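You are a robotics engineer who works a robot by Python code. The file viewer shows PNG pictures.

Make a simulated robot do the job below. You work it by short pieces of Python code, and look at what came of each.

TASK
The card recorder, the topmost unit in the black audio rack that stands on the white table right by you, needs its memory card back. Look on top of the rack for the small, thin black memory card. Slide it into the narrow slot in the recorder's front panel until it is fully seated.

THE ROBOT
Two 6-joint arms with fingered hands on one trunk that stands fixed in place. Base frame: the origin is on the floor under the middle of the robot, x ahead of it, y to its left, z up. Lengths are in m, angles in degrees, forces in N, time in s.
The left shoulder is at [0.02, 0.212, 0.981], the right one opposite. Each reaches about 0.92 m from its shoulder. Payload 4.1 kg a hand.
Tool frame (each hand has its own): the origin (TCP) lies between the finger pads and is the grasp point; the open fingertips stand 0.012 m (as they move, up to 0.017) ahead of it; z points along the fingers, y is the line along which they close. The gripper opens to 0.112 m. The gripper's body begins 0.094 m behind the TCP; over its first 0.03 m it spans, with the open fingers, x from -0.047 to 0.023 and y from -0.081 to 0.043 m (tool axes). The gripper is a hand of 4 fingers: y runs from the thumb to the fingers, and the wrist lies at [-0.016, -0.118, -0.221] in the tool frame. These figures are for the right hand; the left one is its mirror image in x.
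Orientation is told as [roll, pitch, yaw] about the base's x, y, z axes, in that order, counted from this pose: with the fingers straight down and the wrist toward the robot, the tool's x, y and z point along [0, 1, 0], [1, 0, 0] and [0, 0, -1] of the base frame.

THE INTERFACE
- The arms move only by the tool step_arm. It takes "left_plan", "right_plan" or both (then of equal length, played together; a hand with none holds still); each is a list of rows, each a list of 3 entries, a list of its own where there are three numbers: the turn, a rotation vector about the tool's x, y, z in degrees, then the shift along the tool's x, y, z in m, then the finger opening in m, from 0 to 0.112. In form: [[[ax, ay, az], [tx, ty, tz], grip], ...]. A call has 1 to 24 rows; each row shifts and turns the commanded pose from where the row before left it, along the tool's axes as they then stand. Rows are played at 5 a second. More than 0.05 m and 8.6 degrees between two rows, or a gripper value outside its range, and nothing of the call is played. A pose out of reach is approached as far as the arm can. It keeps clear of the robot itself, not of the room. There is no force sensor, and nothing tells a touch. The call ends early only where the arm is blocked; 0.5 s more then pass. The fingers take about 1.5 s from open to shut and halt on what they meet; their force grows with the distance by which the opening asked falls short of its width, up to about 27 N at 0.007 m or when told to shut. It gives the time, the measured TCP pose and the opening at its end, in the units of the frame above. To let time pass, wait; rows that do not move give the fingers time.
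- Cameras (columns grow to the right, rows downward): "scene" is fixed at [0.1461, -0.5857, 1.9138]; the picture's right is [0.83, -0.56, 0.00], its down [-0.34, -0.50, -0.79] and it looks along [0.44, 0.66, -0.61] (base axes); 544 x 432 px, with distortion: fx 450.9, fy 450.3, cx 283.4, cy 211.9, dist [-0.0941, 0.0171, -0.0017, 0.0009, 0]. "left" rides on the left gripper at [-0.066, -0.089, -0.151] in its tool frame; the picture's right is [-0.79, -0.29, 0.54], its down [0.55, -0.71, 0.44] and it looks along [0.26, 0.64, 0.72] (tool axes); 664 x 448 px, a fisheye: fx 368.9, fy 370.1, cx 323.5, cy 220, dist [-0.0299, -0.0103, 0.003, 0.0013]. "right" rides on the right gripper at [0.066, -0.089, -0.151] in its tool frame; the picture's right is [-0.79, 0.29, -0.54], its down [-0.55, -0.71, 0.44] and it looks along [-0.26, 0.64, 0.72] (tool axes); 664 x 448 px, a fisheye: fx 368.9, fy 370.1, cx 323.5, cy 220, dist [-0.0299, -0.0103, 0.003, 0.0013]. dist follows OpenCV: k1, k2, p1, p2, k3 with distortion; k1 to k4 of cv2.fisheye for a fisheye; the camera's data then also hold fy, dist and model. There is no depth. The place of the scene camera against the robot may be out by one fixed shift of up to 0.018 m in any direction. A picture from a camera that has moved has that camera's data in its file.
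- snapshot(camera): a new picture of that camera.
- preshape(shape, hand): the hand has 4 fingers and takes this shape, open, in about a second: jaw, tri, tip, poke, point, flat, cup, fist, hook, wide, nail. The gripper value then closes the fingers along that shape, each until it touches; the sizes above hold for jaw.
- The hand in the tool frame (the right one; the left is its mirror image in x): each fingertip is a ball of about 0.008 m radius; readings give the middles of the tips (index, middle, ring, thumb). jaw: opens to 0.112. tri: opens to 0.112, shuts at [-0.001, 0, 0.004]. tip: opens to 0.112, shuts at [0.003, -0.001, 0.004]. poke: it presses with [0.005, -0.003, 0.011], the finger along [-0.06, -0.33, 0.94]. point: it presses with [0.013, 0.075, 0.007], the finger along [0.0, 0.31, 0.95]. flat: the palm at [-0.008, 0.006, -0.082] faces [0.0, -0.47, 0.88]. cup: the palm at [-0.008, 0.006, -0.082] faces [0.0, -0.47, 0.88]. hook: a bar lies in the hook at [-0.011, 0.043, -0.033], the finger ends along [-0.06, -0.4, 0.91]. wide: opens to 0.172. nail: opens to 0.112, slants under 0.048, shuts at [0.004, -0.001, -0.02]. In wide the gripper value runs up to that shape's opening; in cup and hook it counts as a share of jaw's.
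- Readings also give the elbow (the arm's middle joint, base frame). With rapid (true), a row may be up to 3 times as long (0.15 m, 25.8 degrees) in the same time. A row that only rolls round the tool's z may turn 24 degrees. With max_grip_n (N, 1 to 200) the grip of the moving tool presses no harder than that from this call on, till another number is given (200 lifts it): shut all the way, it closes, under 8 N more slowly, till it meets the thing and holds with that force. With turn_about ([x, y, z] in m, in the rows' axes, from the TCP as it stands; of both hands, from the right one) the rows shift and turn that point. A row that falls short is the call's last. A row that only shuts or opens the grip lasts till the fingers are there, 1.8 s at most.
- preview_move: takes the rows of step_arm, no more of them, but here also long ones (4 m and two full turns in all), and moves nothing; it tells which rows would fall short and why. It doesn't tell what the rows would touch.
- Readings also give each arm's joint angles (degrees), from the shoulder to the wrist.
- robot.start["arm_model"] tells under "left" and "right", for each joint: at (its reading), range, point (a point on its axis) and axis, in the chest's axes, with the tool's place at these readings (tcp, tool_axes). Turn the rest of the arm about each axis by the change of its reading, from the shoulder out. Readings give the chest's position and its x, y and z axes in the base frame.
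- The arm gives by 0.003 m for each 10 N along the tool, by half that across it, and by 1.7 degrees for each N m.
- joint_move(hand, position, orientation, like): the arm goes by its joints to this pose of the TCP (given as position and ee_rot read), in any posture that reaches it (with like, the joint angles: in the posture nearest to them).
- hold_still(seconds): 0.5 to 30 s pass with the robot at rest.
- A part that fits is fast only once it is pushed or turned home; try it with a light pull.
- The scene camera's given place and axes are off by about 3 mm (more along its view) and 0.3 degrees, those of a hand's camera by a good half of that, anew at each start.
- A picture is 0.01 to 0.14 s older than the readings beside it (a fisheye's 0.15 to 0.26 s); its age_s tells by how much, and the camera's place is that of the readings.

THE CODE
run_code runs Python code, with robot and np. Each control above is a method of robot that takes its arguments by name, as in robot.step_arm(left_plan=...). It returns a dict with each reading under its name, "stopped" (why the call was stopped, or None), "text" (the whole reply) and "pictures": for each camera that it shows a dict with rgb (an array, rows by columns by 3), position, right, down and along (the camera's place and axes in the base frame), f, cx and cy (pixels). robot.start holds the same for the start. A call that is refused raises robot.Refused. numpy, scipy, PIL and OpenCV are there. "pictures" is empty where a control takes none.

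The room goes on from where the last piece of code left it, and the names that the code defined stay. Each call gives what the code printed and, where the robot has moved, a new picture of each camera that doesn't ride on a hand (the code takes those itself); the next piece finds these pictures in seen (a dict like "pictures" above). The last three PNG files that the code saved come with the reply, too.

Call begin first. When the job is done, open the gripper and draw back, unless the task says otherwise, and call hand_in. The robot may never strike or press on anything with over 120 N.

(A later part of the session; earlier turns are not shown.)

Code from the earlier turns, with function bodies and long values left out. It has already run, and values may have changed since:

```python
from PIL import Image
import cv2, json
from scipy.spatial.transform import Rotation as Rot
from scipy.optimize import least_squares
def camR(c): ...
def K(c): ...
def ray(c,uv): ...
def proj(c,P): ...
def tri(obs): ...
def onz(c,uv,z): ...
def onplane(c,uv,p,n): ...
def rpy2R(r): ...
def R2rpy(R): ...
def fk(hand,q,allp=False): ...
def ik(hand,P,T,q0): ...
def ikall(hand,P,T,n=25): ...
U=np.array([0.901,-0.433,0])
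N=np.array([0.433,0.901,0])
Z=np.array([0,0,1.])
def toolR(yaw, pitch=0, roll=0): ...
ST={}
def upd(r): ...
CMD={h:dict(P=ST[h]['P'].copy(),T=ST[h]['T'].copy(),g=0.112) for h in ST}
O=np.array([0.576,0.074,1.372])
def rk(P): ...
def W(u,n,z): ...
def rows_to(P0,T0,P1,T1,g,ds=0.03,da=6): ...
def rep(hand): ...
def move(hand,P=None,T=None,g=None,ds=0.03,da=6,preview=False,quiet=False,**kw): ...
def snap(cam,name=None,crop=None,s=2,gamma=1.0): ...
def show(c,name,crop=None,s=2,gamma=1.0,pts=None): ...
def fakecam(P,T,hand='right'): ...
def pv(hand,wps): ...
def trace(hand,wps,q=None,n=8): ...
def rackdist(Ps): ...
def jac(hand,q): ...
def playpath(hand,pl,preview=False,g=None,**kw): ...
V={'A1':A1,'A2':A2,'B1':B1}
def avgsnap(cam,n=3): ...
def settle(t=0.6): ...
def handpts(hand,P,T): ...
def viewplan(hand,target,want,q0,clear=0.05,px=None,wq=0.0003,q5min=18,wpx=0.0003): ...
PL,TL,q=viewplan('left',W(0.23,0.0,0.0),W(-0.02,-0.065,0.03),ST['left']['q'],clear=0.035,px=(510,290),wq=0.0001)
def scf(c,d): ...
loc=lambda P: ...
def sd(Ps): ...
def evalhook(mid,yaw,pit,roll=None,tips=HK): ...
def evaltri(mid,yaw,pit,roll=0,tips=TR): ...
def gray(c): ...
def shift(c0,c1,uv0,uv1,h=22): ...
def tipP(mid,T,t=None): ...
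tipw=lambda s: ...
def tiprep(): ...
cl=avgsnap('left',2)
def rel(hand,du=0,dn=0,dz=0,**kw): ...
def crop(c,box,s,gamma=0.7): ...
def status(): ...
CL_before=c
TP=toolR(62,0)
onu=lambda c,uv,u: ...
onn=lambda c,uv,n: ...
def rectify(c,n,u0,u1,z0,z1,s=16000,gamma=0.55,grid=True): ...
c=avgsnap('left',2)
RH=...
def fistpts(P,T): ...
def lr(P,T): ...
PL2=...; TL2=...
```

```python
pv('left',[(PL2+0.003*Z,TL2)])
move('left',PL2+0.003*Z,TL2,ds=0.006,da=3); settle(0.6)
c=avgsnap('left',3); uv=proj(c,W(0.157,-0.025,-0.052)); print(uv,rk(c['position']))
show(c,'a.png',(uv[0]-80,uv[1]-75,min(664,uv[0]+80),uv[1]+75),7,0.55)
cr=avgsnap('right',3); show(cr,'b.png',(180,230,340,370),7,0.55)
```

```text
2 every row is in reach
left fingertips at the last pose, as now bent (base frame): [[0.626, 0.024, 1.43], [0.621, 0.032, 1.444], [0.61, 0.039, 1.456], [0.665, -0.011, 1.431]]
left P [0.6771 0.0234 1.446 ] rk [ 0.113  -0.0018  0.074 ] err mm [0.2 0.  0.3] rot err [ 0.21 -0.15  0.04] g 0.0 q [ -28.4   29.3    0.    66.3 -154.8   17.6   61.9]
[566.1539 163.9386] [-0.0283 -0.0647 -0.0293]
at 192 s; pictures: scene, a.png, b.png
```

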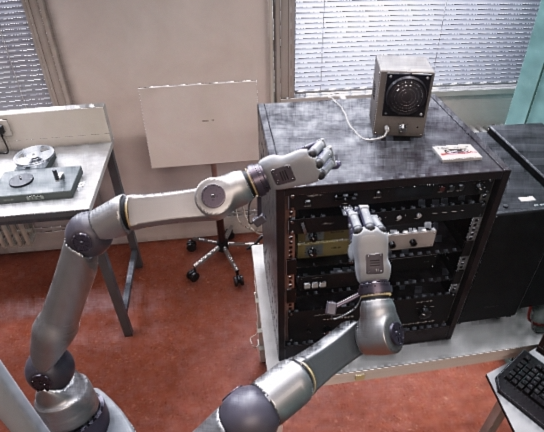

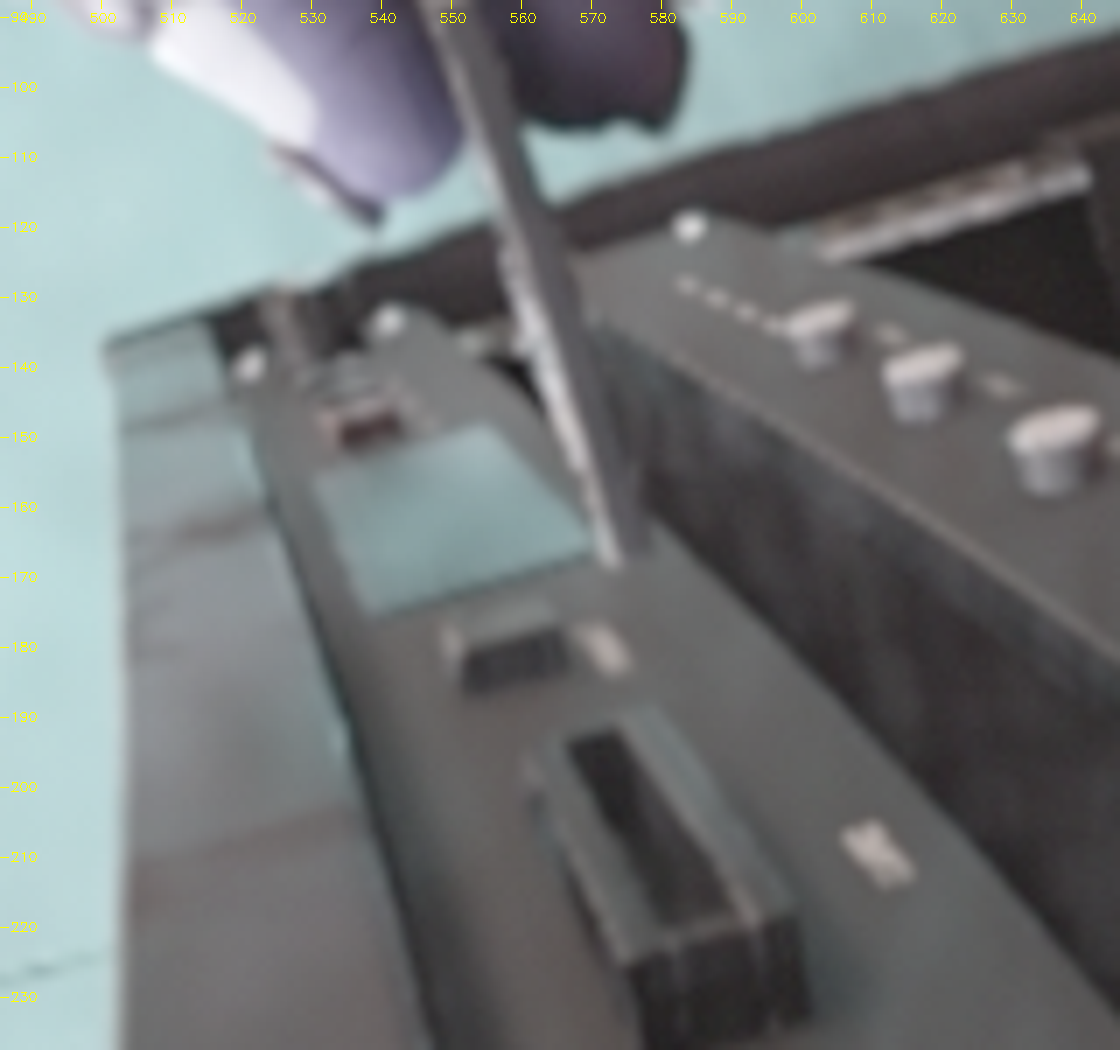

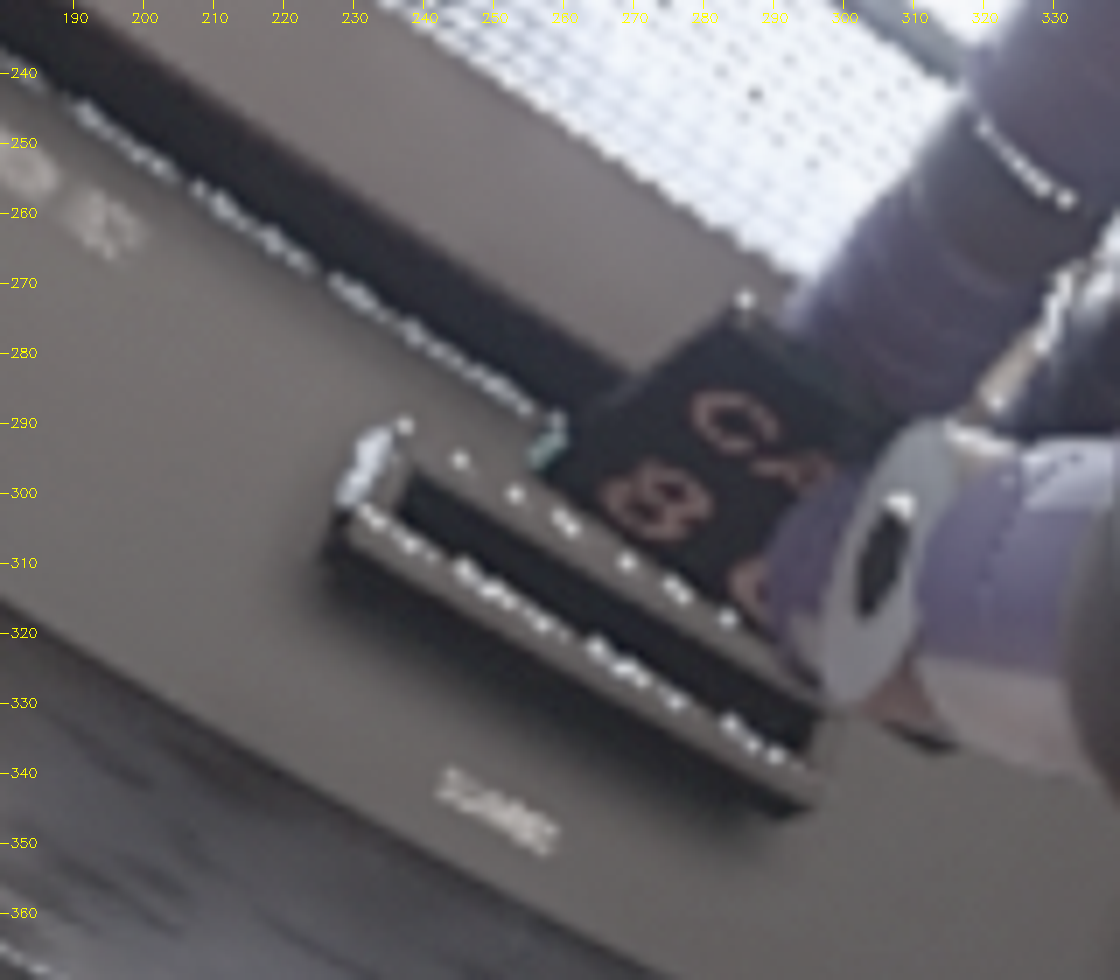

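```python
HP=dict(yaw=62,pit=0,roll=-4.5)
def setpose(du=0,dn=0,dz=0,dyaw=0,dpit=0,droll=0,ds=0.002,piv=np.array([0,0,0.036])):
    HP['yaw']+=dyaw;HP['pit']+=dpit;HP['roll']+=droll
    T=toolR(HP['yaw'],HP['pit'],HP['roll']); c=CMD['right']
    P=c['P']+c['T']@piv-T@piv+du*U+dn*N+dz*Z
    move('right',P,T,ds=ds,da=1.5,quiet=True); settle(0.7); rep('right')
setpose(dn=0.012,dz=0.002)
def two(n=3):
    global cl,cr
    cl=avgsnap('left',n); cr=avgsnap('right',n)
two()
show(cl,'a.png',(520,95,620,245),8,0.55); show(cr,'b.png',(220,260,330,360),10,0.55)
print(ST['right']['tips'])
```

```text
right P [ 0.6976 -0.0377  1.3189] rk [ 0.1579 -0.048  -0.0531] err mm [ 0.9  1.8 -2.1] rot err [0.17 0.14 0.  ] g 0.0002 q [ -7.1  47.8   0.   61.  -62.3 -71.5  47.9]
[[ 0.0065  0.0072  0.0042]
 [-0.0108  0.0064  0.0043]
 [-0.0278 -0.024  -0.0635]
 [-0.0002 -0.0092  0.0042]]
at 195 s; pictures: scene, a.png, b.png
```

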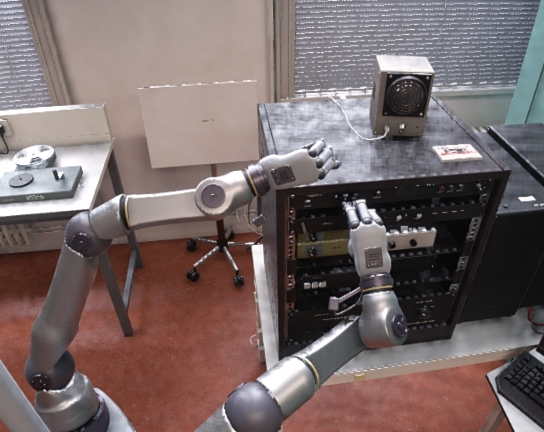

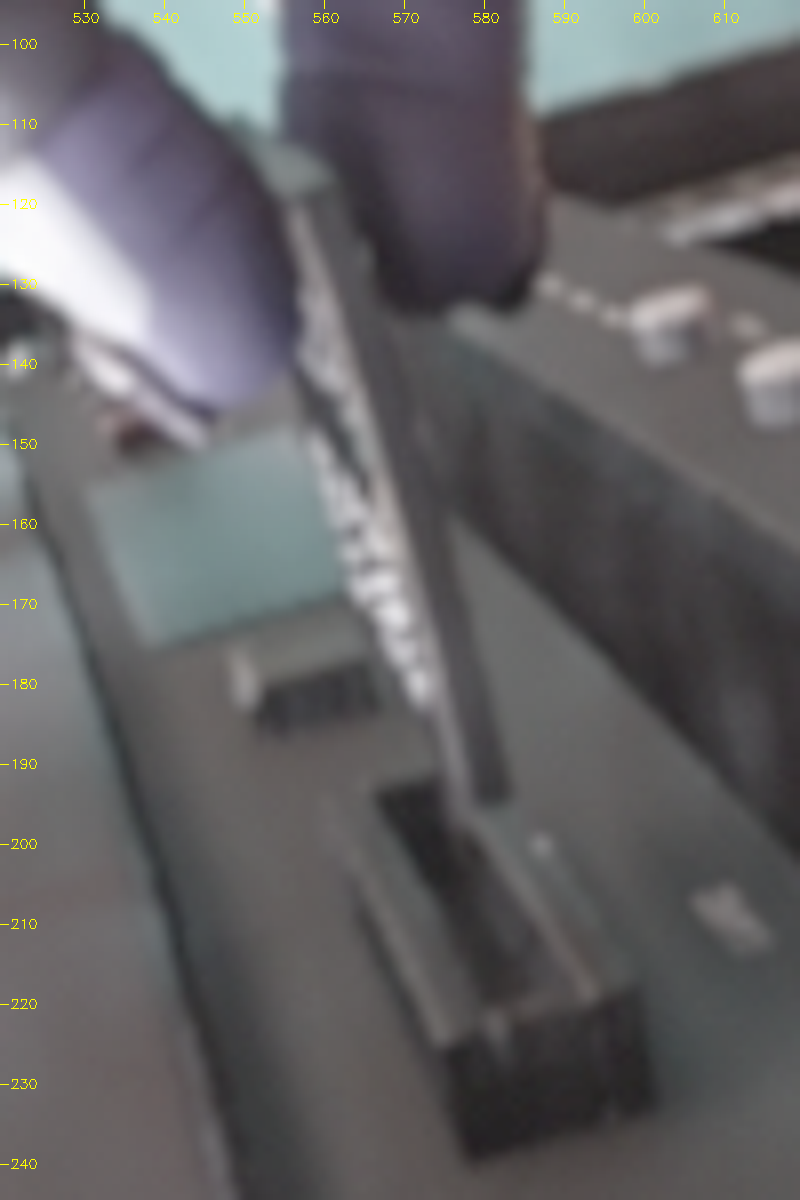

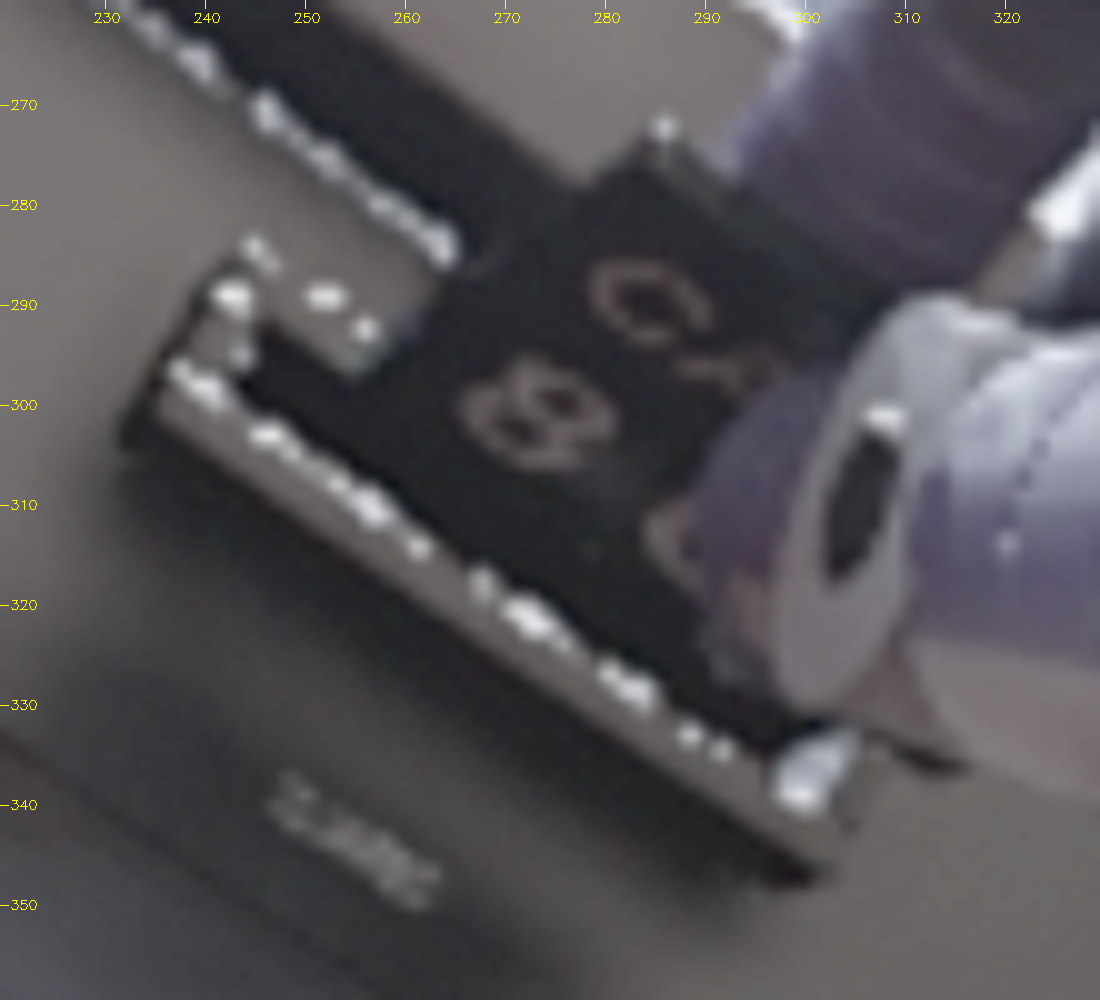

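```python
SU,SZ,SN=0.1573,-0.0525,0.001
def slotpt(su,sz,outer=True,dn=0): return W(SU+su*(0.0268 if outer else 0.0233),SN+dn,SZ+sz*(0.0066 if outer else 0.003))
CW,CLn,CT=0.0428,0.0364,0.0033
RB=np.array([U/np.linalg.norm(U),N/np.linalg.norm(N),Z]).T
def cardR(x): return RB@Rot.from_euler('zxy',[x[3],x[4],x[5]],degrees=True).as_matrix()
def cardpt(x,su,front,sz):  # x[:3]: middle of the leading edge relative to the slot's mouth
    return W(SU,SN,SZ)+RB@x[:3]+cardR(x)@np.array([su*CW/2,0 if front else -CLn,sz*CT/2])
def adj(c,d):
    c=dict(c); R=camR(c)@Rot.from_rotvec([d[0],d[1],0]).as_matrix(); c['right'],c['down'],c['along']=R.T; return c
def fit(slotL,slotR,cardL,cardR_,x0=None):
    def f(x):
        a=adj(cl,x[6:8]); b=adj(cr,x[8:10]); o=[]
        for k,uv in slotL: o.append(proj(a,slotpt(*k))-uv)
        for k,uv in slotR: o.append(proj(b,slotpt(*k))-uv)
        for k,uv in cardL: o.append(proj(a,cardpt(x,*k))-uv)
        for k,uv in cardR_: o.append(proj(b,cardpt(x,*k))-uv)
        return np.concatenate(o)
    r=least_squares(f,np.zeros(10) if x0 is None else x0,x_scale=[.001]*3+[1]*3+[.003]*4)
    x=r.x; print('lead edge du,dn,dz mm',np.round(x[:3]*1000,2),'yaw(+left),pitch(+nose up),roll(+right down)',np.round(x[3:6],2),'cam px',np.round(x[6:]*369,1)); print(np.round(r.fun.reshape(-1,2),1).tolist())
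    return x
def overlay(c,x,box,s,name,gamma=0.55,card=True):
    im=crop(c,box,s,gamma); im=np.ascontiguousarray(im)
    def ln(a,b,col):
        p=proj(c,np.linspace(a,b,5)); p=((p-np.array(box[:2])+.5)*s*8).astype(np.int32)
        cv2.polylines(im,[p],False,col,1,cv2.LINE_AA,3)
    cs=[(-1,1),(1,1),(1,-1),(-1,-1),(-1,1)]
    for a,b in zip(cs[:-1],cs[1:]):
        for o in (True,False): ln(slotpt(*a,o),slotpt(*b,o),(255,255,0))
        if card:
            for fr in (0,1): ln(cardpt(x,a[0],fr,a[1]),cardpt(x,b[0],fr,b[1]),(0,255,0))
            ln(cardpt(x,a[0],0,a[1]),cardpt(x,a[0],1,a[1]),(0,255,0))
    Image.fromarray(im).save(name)
slotL=[((-1,1),(575,224.5)),((-1,-1),(599,218)),((1,1,False),(566,193.5)),((1,-1,False),(574.8,191.3))]
slotR=[((-1,1),(245,283.5)),((-1,-1),(234.5,301.5)),((1,-1),(302,346.5)),((-1,1,False),(245.5,291))]
cardL=[((-1,0,1),(555.5,119.5)),((-1,0,-1),(561.5,117.5)),((-1,1,1),(577.5,197)),((-1,1,-1),(583.5,194.5)),((1,0,1),(547.5,109))]
cardR_=[((-1,0,1),(286,272)),((-1,1,-1),(255.5,297.5)),((1,1,-1),(315.5,337.5))]
X=fit(slotL,slotR,cardL,cardR_)
overlay(adj(cl,X[6:8]),X,(520,95,620,245),8,'a.png'); overlay(adj(cr,X[8:10]),X,(220,260,330,360),10,'b.png')
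```

```text
lead edge du,dn,dz mm [  3.09 -11.05  -0.52] yaw(+left),pitch(+nose up),roll(+right down) [-3.35 -1.23  1.94] cam px [-10.9   1.   -2.1  -1.1]
[[-0.3, 1.3], [1.2, 0.7], [-0.3, -0.7], [0.1, -1.0], [-1.0, -0.6], [-0.6, -1.6], [1.5, 1.7], [0.4, -0.1], [0.7, 0.1], [1.2, 0.0], [-0.5, -0.1], [-0.3, 0.6], [-1.8, -1.0], [1.0, -0.4], [0.5, 0.2], [-1.9, 0.8]]
at 195 s; pictures: a.png, b.png
```

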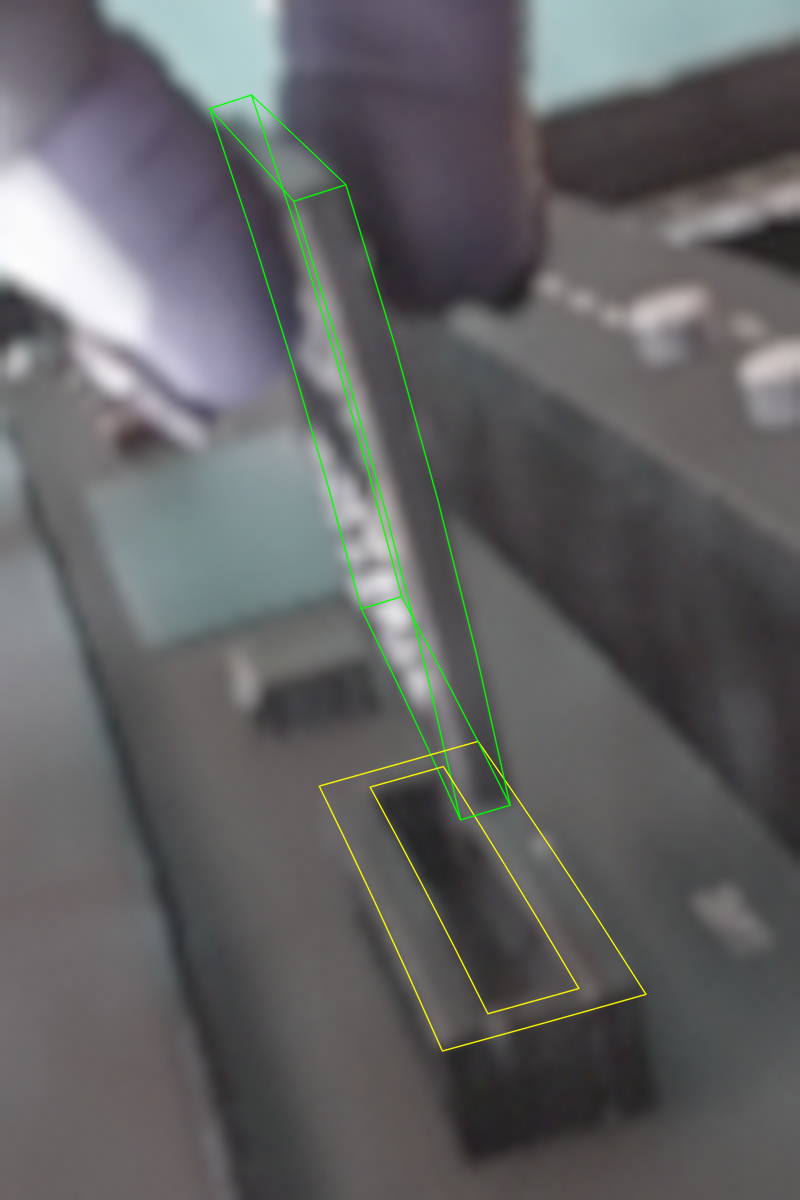

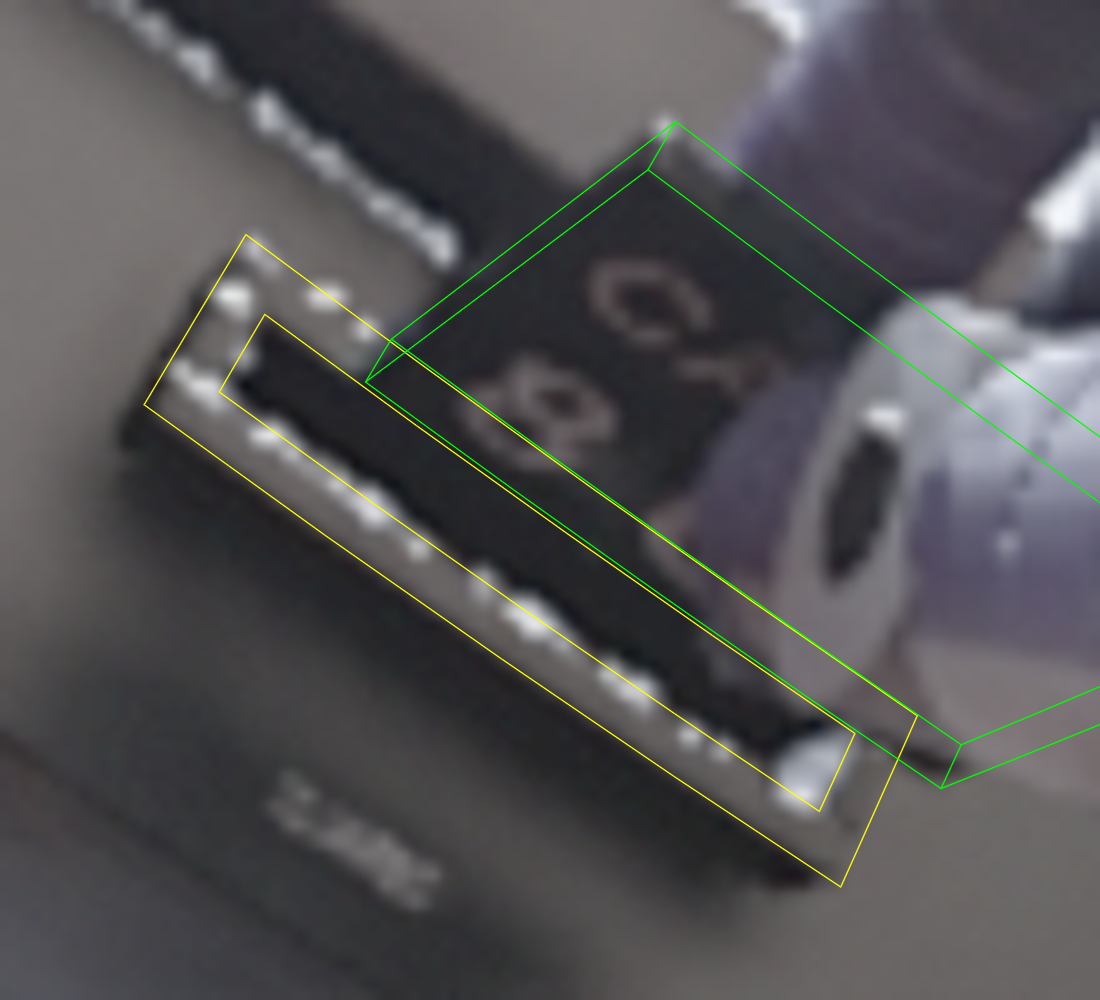

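```python
print(rk(cl['position']))
for nm,uv,u in [('knob1',(636,149),0.2421),('knob2',(617,140),0.2945),('far corner',(500,137),0.555),('format',(557,177),0.2318),('bezelLT',(575,224.5),0.1305),('bezelLT back',(578.5,240),0.1305),('bezel RT in',(566,193.5),0.1806),('CARD lbl',(611,209.5),0.1558)]:
    print(nm,onu(cl,uv,u))
print('index',rk(tipw(ST['right'])[0]),onu(cl,(542.5,130.5),rk(tipw(ST['right'])[0])[0]),'thumb',rk(tipw(ST['right'])[3]),onu(cl,(574,119),rk(tipw(ST['right'])[3])[0]))
# bezel depth from right views
for a,b in [((119,145.5),(245,283.5)),((95.5,192),(234.5,301.5)),((223,273.5),(302,346.5)),((124,164.5),(245.5,291))]:
    p,e=tri([(V['A7'],a),(cr,b)]); print(rk(p),e)
for nm,uv,u in [('bezelLT',(541.5,393),0.1305),('bezelLT back',(531,399),0.1305),('knob1',(586,397),0.2421),('far corner',(553,239),0.555)]: print('prev pose',nm,onu(CL_before,uv,u))
show(cl,'a.png',(380,0,664,448),3,0.6)
```

```text
[-0.0283 -0.0647 -0.0293]
knob1 [ 0.2419 -0.0019 -0.1233]
knob2 [ 0.2943 -0.0021 -0.1239]
far corner [ 0.5546 -0.0096 -0.0083]
format [ 0.2316 -0.002  -0.0518]
bezelLT [ 0.1304 -0.0038 -0.0465]
bezelLT back [ 0.1304  0.0038 -0.0468]
bezel RT in [ 0.1805 -0.0038 -0.0504]
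CARD lbl [ 0.1557  0.0038 -0.0713]
index [ 0.1511 -0.0435 -0.0464] [ 0.151  -0.0446 -0.0443] thumb [ 0.159  -0.0438 -0.0623] [ 0.1589 -0.0444 -0.0634]
[ 0.1295 -0.0023 -0.0465] [[3.8, 0.7], [-1.6, -0.2]]
[ 0.1307 -0.0005 -0.059 ] [[0.8, 0.2], [-0.4, -0.1]]
[ 0.1811 -0.0016 -0.0586] [[1.1, -0.2], [-0.5, 0.2]]
[ 0.1329 -0.0016 -0.0496] [[0.7, 0.1], [-0.3, -0.0]]
prev pose bezelLT [ 0.1304 -0.0022 -0.0451]
prev pose bezelLT back [ 0.1304  0.005  -0.0457]
prev pose knob1 [ 0.2419  0.0005 -0.1225]
prev pose far corner [ 0.5546 -0.0052 -0.0084]
at 195 s; pictures: a.png
```

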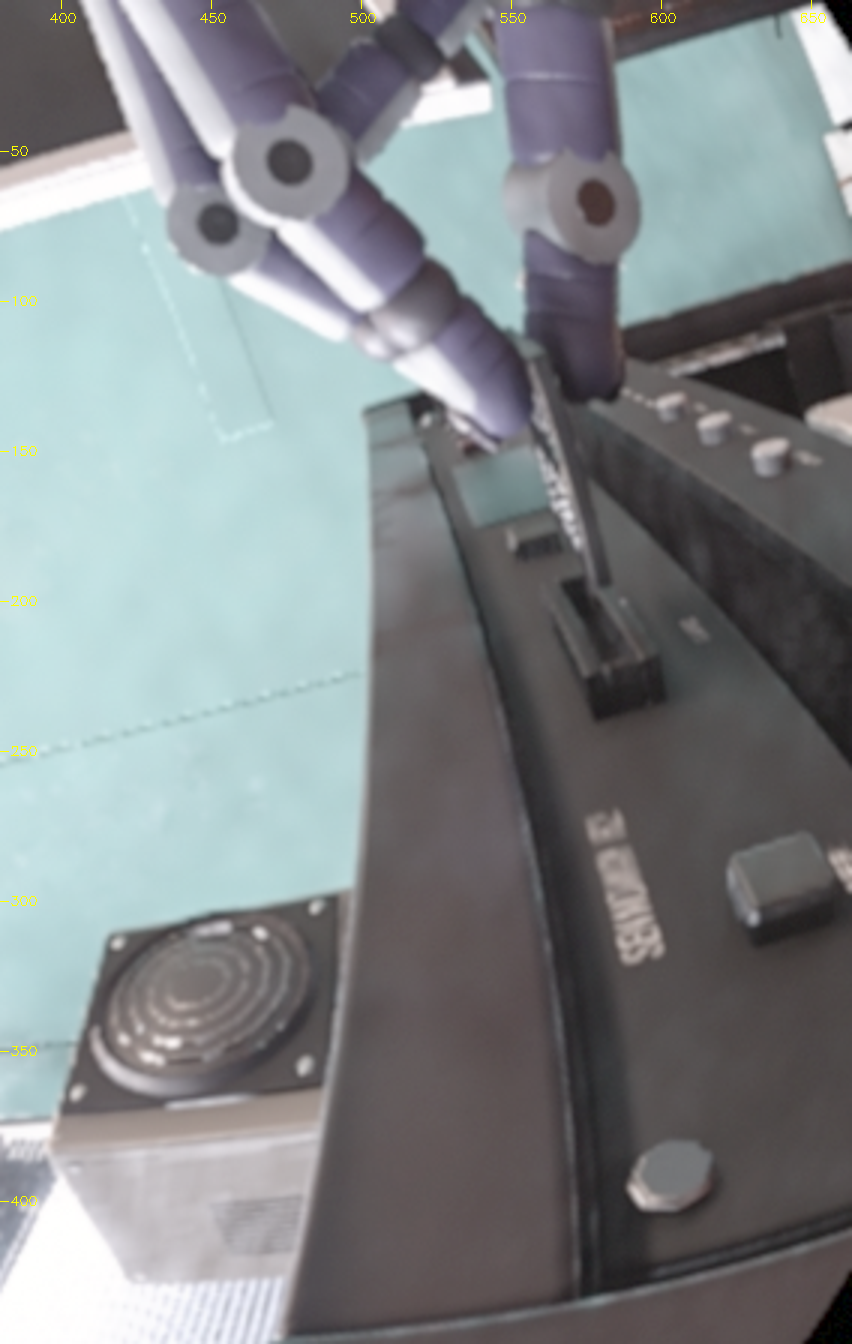

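```python
show(V['A4'],'a.png',(10,195,140,315),9,0.45)
show(V['A8'],'b.png',(180,330,290,410),10,0.45)
show(cl,'c.png',(550,165,610,245),14,0.45)
```

```text
at 195 s; pictures: a.png, b.png, c.png
```

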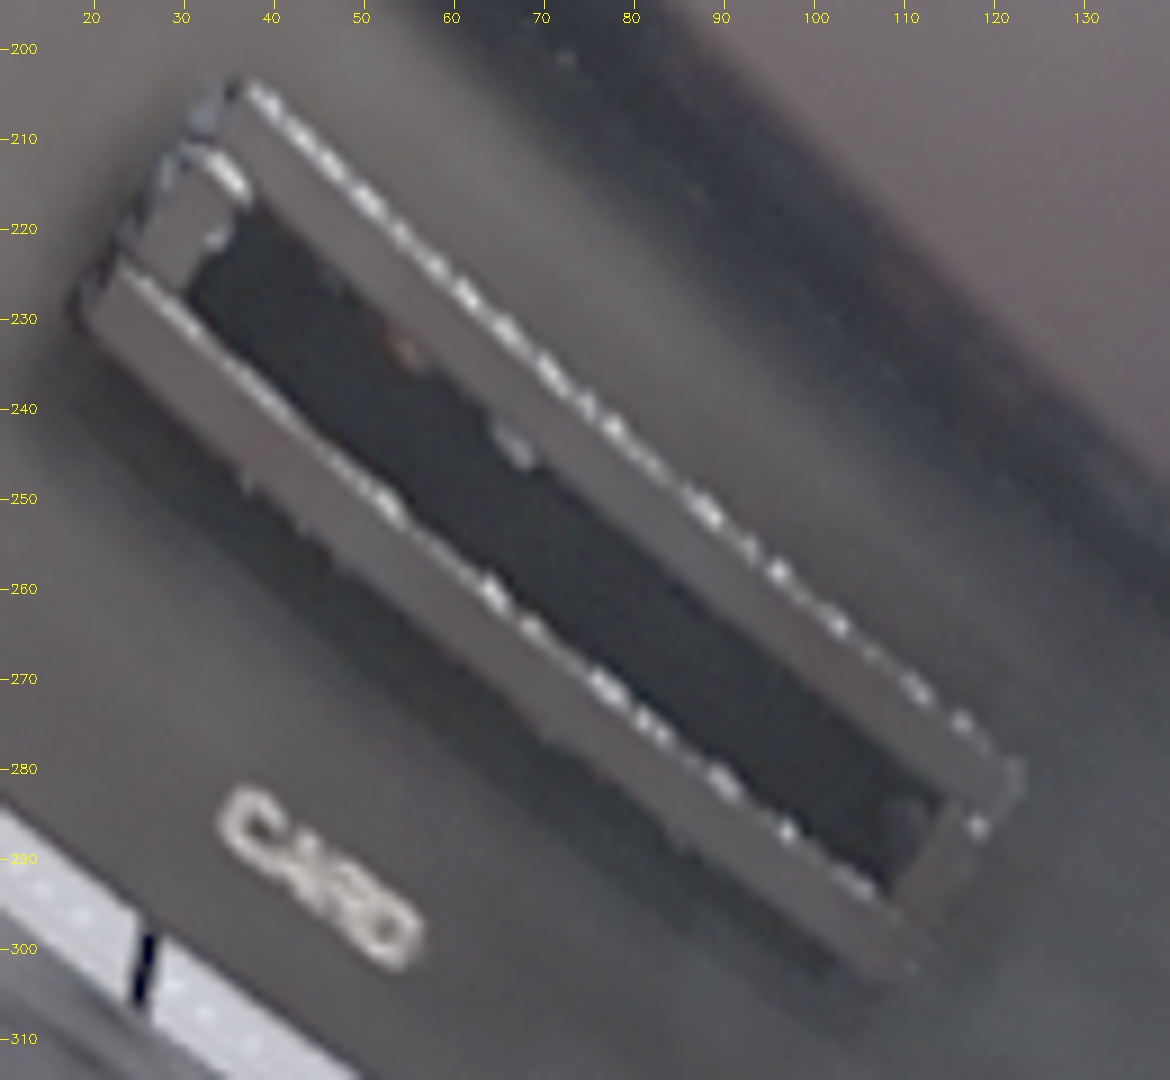

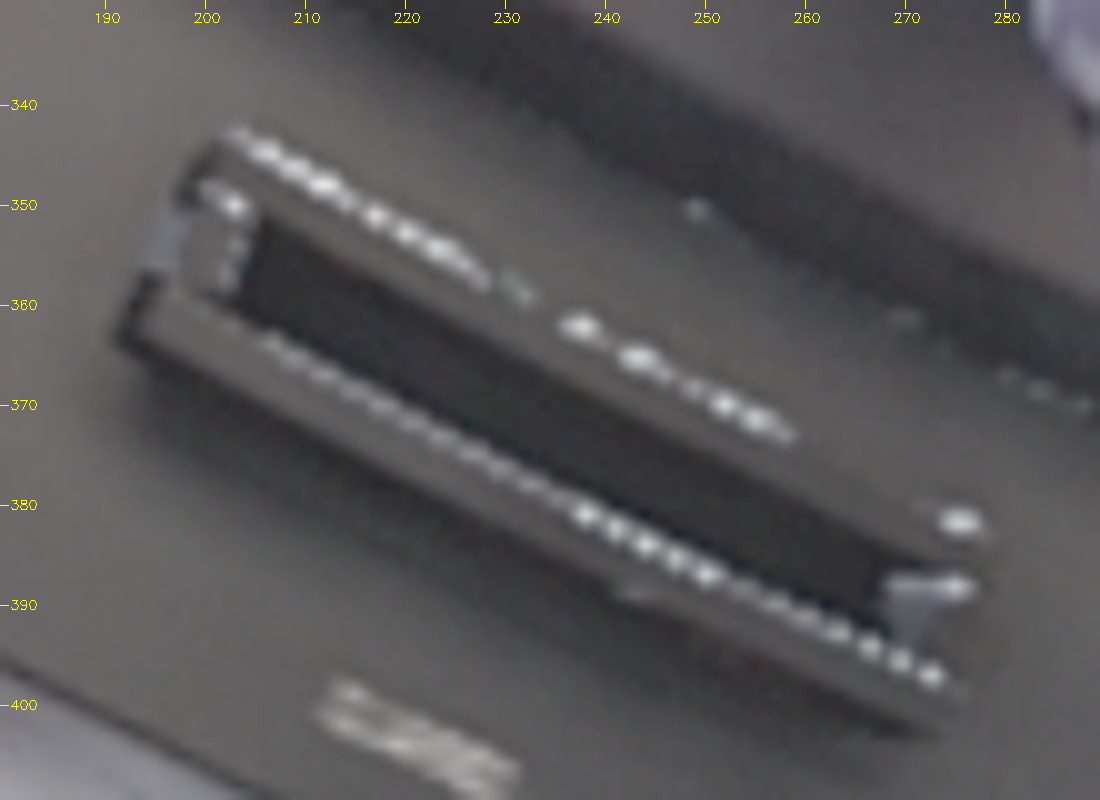

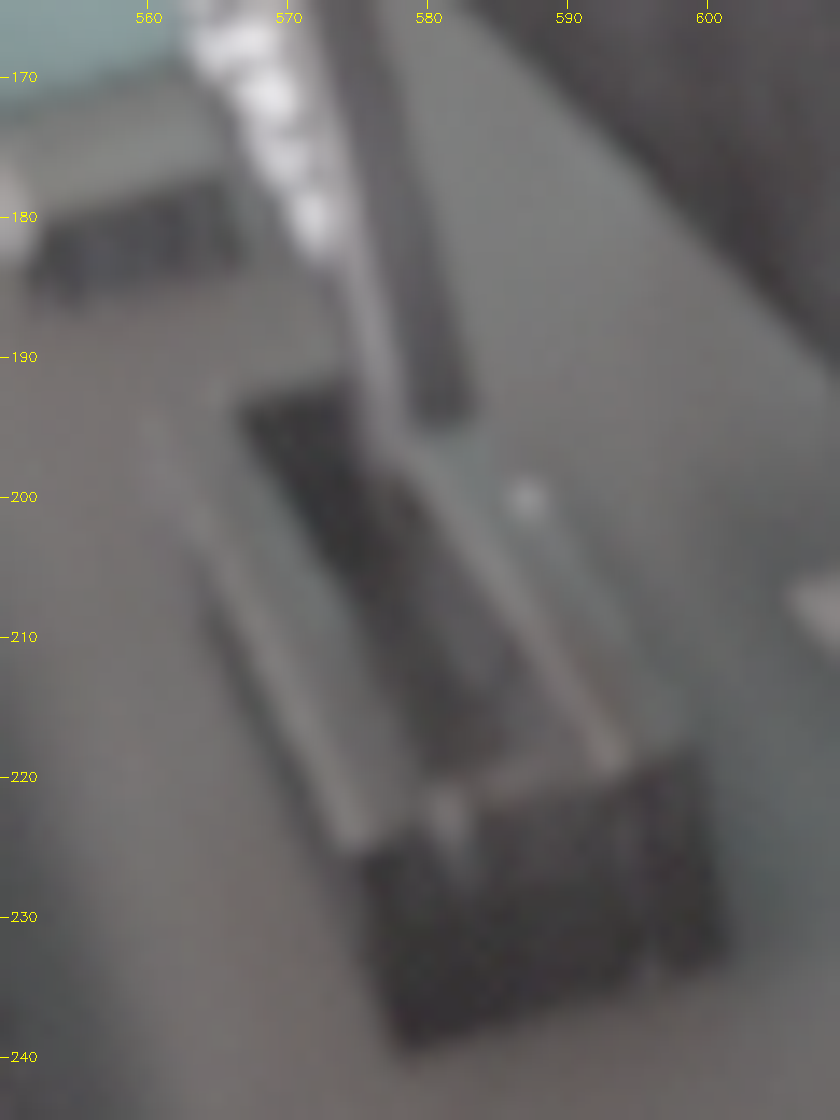

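```python
def adj6(c,d):
    c=dict(c); R=camR(c); c['position']=c['position']+R@d[:3]; R=R@Rot.from_rotvec(d[3:6]).as_matrix(); c['right'],c['down'],c['along']=R.T; return c
SP=np.array([0.1553,-0.002,-0.0528,0.0258,0.0064,0.0226,0.003])
def slotpt(su,sz,outer=True,S=None):
    S=SP if S is None else S
    return W(S[0]+su*(S[3] if outer else S[5]),S[1],S[2]+sz*(S[4] if outer else S[6]))
def cardpt(x,su,front,sz,S=None):
    S=SP if S is None else S
    return W(*S[:3])+RB@x[:3]+cardR(x)@np.array([su*CW/2,0 if front else -CLn,sz*CT/2])
I_=False
views=[(V['A7'],'r',[((-1,1,True),(120.5,145)),((-1,-1,True),(95,192)),((1,1,True),(243,239)),((1,-1,True),(224,274)),((-1,1,I_),(124,164.5)),((-1,-1,I_),(112,184.5)),((1,1,I_),(231.5,244.5)),((1,-1,I_),(223.5,261.5))]),
(V['A4'],'r',[((-1,1,True),(37,202.5)),((-1,-1,True),(18.5,231)),((1,1,True),(124,280)),((1,-1,True),(110,305.5)),((-1,1,I_),(38.5,216)),((-1,-1,I_),(30,228)),((1,1,I_),(115,282.5)),((1,-1,I_),(108,294))]),
(V['A8'],'r',[((-1,1,True),(203,342)),((-1,-1,True),(193,362.5)),((1,1,True),(279.5,382.5)),((1,-1,True),(273.5,402)),((-1,1,I_),(205.8,350.8)),((-1,-1,I_),(202.3,360))]),
(cr,'r',[((-1,1,True),(245,283.5)),((-1,-1,True),(234.5,301.5)),((1,-1,True),(302,346.5)),((-1,1,I_),(245.5,291))]),
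(cl,'l',[((-1,1,True),(574.7,224.7)),((-1,-1,True),(599.5,217.8)),((1,1,I_),(566,193)),((-1,-1,I_),(592.3,217.5))]),
(CL_before,'l',[((-1,1,True),(541.5,393))])]
def fj(p,ret=False):
    S=p[:7]; x=p[7:13]; he={'r':p[13:19],'l':p[19:25]}; o=[]; cams=[]
    for i,(c,h,ob) in enumerate(views):
        d=p[25+6*i:31+6*i]; a=adj6(c,he[h]+d); cams.append(a)
        for k,uv in ob: o.append((proj(a,slotpt(*k,S=S))-uv)/0.6)
    for k,uv in cardL: o.append((proj(cams[4],cardpt(x,*k,S=S))-uv)/0.6)
    for k,uv in cardR_: o.append((proj(cams[3],cardpt(x,*k,S=S))-uv)/0.6)
    if ret: return cams,np.array(o)*0.6
    sg=np.array([.0015]*3+[.003]*3); sn=np.array([.0007]*3+[.002]*3)
    return np.r_[np.concatenate(o),he['r']/sg,he['l']/sg,(p[25:].reshape(-1,6)/sn).ravel()]
p0=np.r_[SP,X[:6],np.zeros(12+6*len(views))]
r=least_squares(fj,p0,x_scale=np.r_[[.001]*10,[1]*3,[.001]*(12+6*len(views))]); p=r.x
cov=np.linalg.inv(r.jac.T@r.jac); sdv=np.sqrt(np.diag(cov))
print('slot',p[:7],sdv[:7]); print('card',np.round(p[7:10]*1000,2),np.round(p[10:13],2),'sd',np.round(sdv[7:10]*1000,2),np.round(sdv[10:13],2)); print('he',p[13:25])
cams,o=fj(p,True); print(np.round(o,1).tolist())
SP=p[:7].copy(); X=p[7:13].copy(); HE={'right':p[13:19].copy(),'left':p[19:25].copy()}
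overlay(cams[4],X,(520,95,620,245),8,'a.png'); overlay(cams[3],X,(220,260,330,360),10,'b.png')
```

```text
slot [ 0.1557 -0.0019 -0.0525  0.0258  0.0064  0.0225  0.0029] [0.0011 0.0008 0.0008 0.0002 0.0001 0.0002 0.0001]
card [  3.66 -10.84  -0.64] [-3.77 -0.29  2.28] sd [0.32 0.29 0.24] [0.38 0.42 0.43]
he [-0.0004 -0.0003 -0.0002 -0.0029  0.0003  0.0055 -0.0002  0.0008 -0.001  -0.0026 -0.002   0.0005]
[[2.0, 0.0], [-1.0, -0.6], [-0.1, -0.0], [0.2, 0.3], [-0.2, 0.4], [-0.7, 0.9], [0.2, -0.0], [-0.4, -0.9], [0.5, 0.4], [0.5, -0.5], [0.0, 0.0], [-0.4, -0.6], [-0.6, -0.1], [-0.3, 0.2], [-0.2, 0.3], [0.2, 0.0], [0.0, 0.1], [0.6, -0.2], [0.9, 0.6], [-0.2, 0.5], [-0.3, -0.3], [-0.9, -0.4], [-0.6, -0.0], [0.0, -1.2], [0.6, 0.3], [0.5, 0.2], [0.4, -0.0], [0.4, -0.5], [0.4, 1.5], [-0.6, -0.5], [0.0, -0.1], [0.5, -0.2], [1.0, -0.3], [-0.6, -0.0], [-0.3, 0.7], [-1.6, -0.3], [0.4, -0.5], [0.4, 0.2], [-1.2, 1.1]]
at 195 s; pictures: a.png, b.png
```

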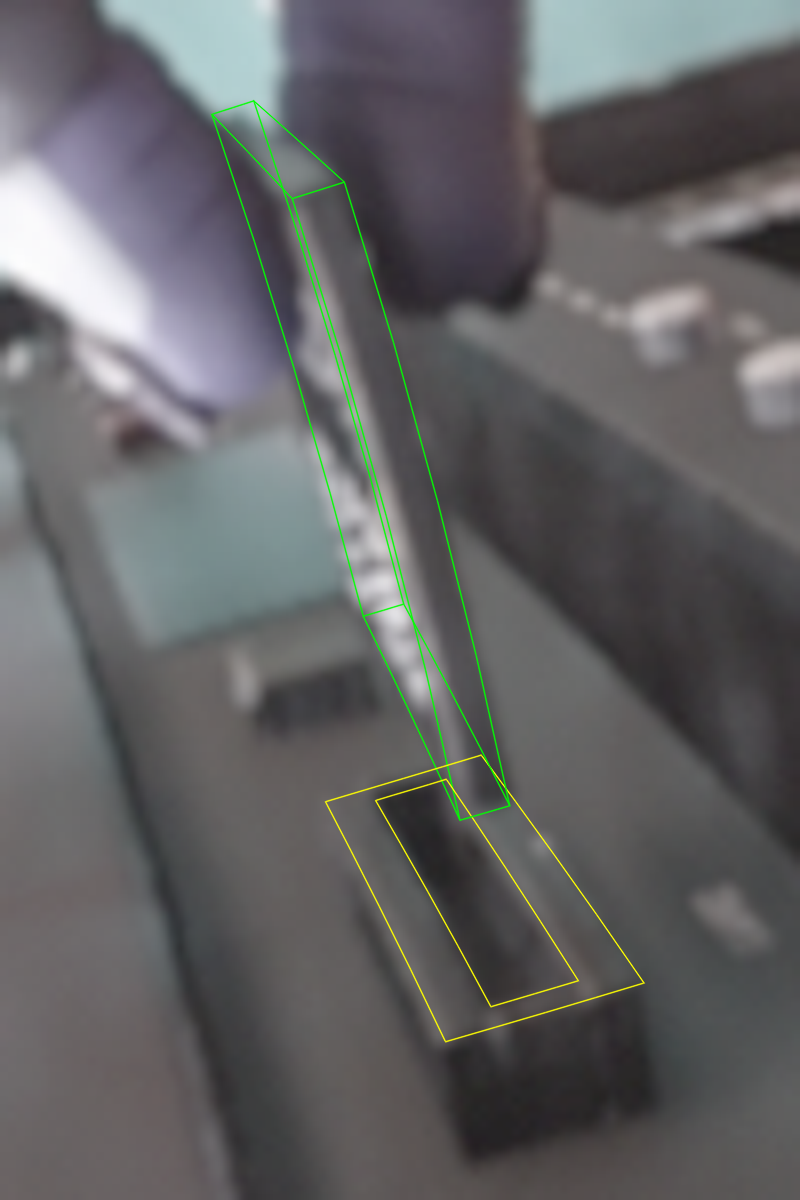

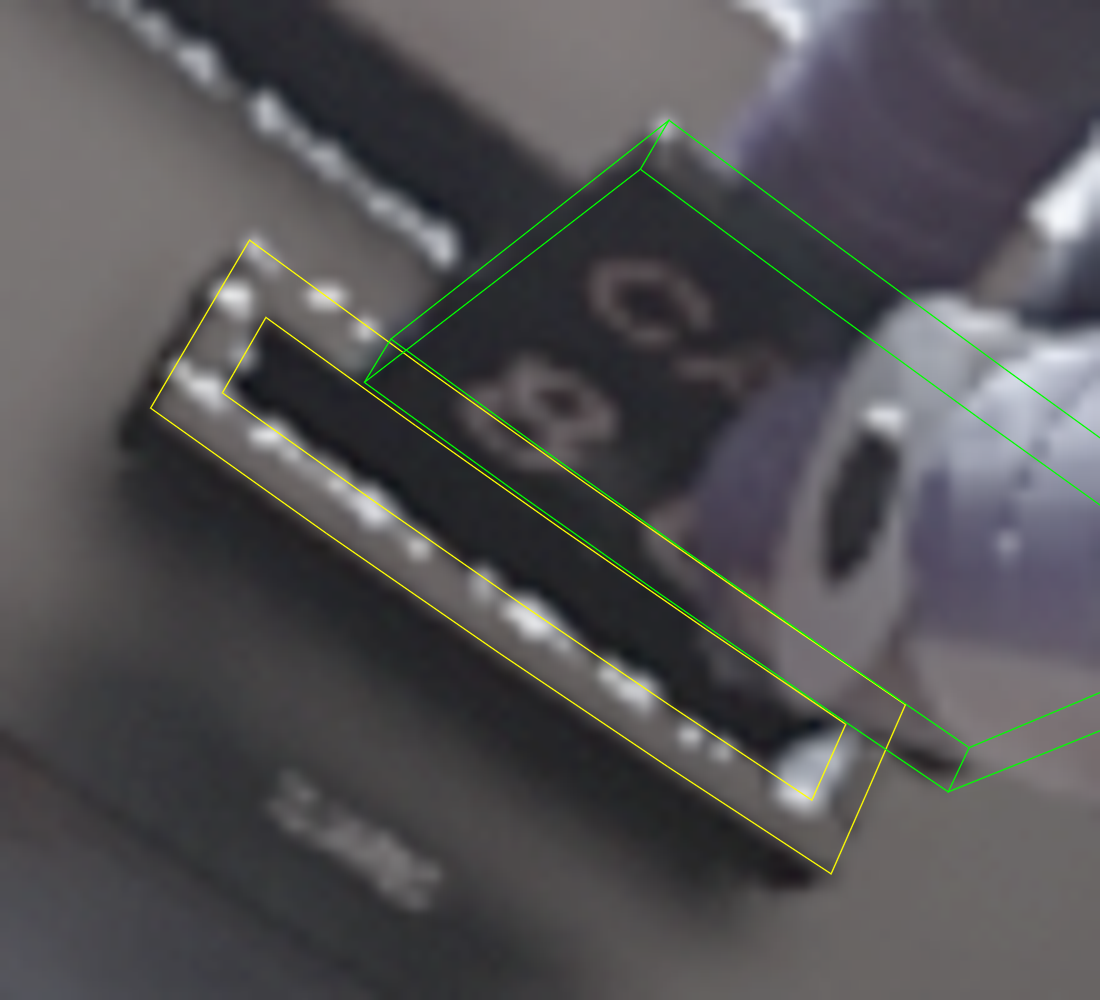

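```python
def fit(slotL,slotR,cardL,cardR_,x0=None,verbose=True):
    def f(x,ret=False):
        a=adj6(cl,HE['left']+x[6:12]); b=adj6(cr,HE['right']+x[12:18]); o=[]
        if ret: return a,b
        for k,uv in slotL: o.append(proj(a,slotpt(*k))-uv)
        for k,uv in slotR: o.append(proj(b,slotpt(*k))-uv)
        for k,uv in cardL: o.append(proj(a,cardpt(x,*k))-uv)
        for k,uv in cardR_: o.append(proj(b,cardpt(x,*k))-uv)
        sn=np.array([.001]*3+[.002]*3)
        return np.r_[np.concatenate(o)/0.6,x[6:12]/sn,x[12:18]/sn,x[3:6]/10]
    r=least_squares(f,np.zeros(18),x_scale=[.001]*3+[1]*3+[.001]*12)
    x=r.x; s=np.sqrt(np.diag(np.linalg.inv(r.jac.T@r.jac)))
    print('lead edge du,dn,dz mm',np.round(x[:3]*1000,2),'yaw(+left),pitch(+up),roll(+right down)',np.round(x[3:6],2),'sd',np.round(s[:3]*1000,1),np.round(s[3:6],1))
    if verbose: print(np.round(r.fun[:-15].reshape(-1,2)*0.6,1).tolist())
    return (x,)+f(x,True)
sL=views[4][2]; sR=views[3][2]
fit(sL,sR,cardL,cardR_,verbose=False); fit(sL,sR,cardL,cardR_[:2],verbose=False); fit(sL,sR,cardL[:4],cardR_,verbose=False)
setpose(du=-0.0035,dz=0.0005,dn=0.003,dyaw=3.0,droll=-2.0)
two(); print(ST['right']['tips'])
show(cl,'a.png',(535,105,610,245),9,0.5); show(cr,'b.png',(225,260,330,360),10,0.5)
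```

```text
lead edge du,dn,dz mm [  3.66 -10.88  -0.64] yaw(+left),pitch(+up),roll(+right down) [-3.78 -0.3   2.29] sd [0.3 0.3 0.2] [0.4 0.4 0.4]
lead edge du,dn,dz mm [  3.43 -10.62  -1.45] yaw(+left),pitch(+up),roll(+right down) [-3.32 -0.88  3.86] sd [0.3 0.3 0.3] [0.4 0.4 0.6]
lead edge du,dn,dz mm [  3.76 -10.82  -0.16] yaw(+left),pitch(+up),roll(+right down) [-3.91 -1.09  0.39] sd [0.3 0.3 0.3] [0.5 0.4 0.7]
right P [ 0.6968 -0.0353  1.3183] rk [ 0.1562 -0.0462 -0.0537] err mm [ 0.3  0.8 -3.2] rot err [0.35 0.28 0.01] g 0.0002 q [ -6.4  51.7   0.   53.1 -65.7 -73.3  53. ]
[[ 0.0065  0.0072  0.0042]
 [-0.0108  0.0064  0.0043]
 [-0.0278 -0.024  -0.0635]
 [-0.0002 -0.0092  0.0042]]
at 196 s; pictures: scene, a.png, b.png
```

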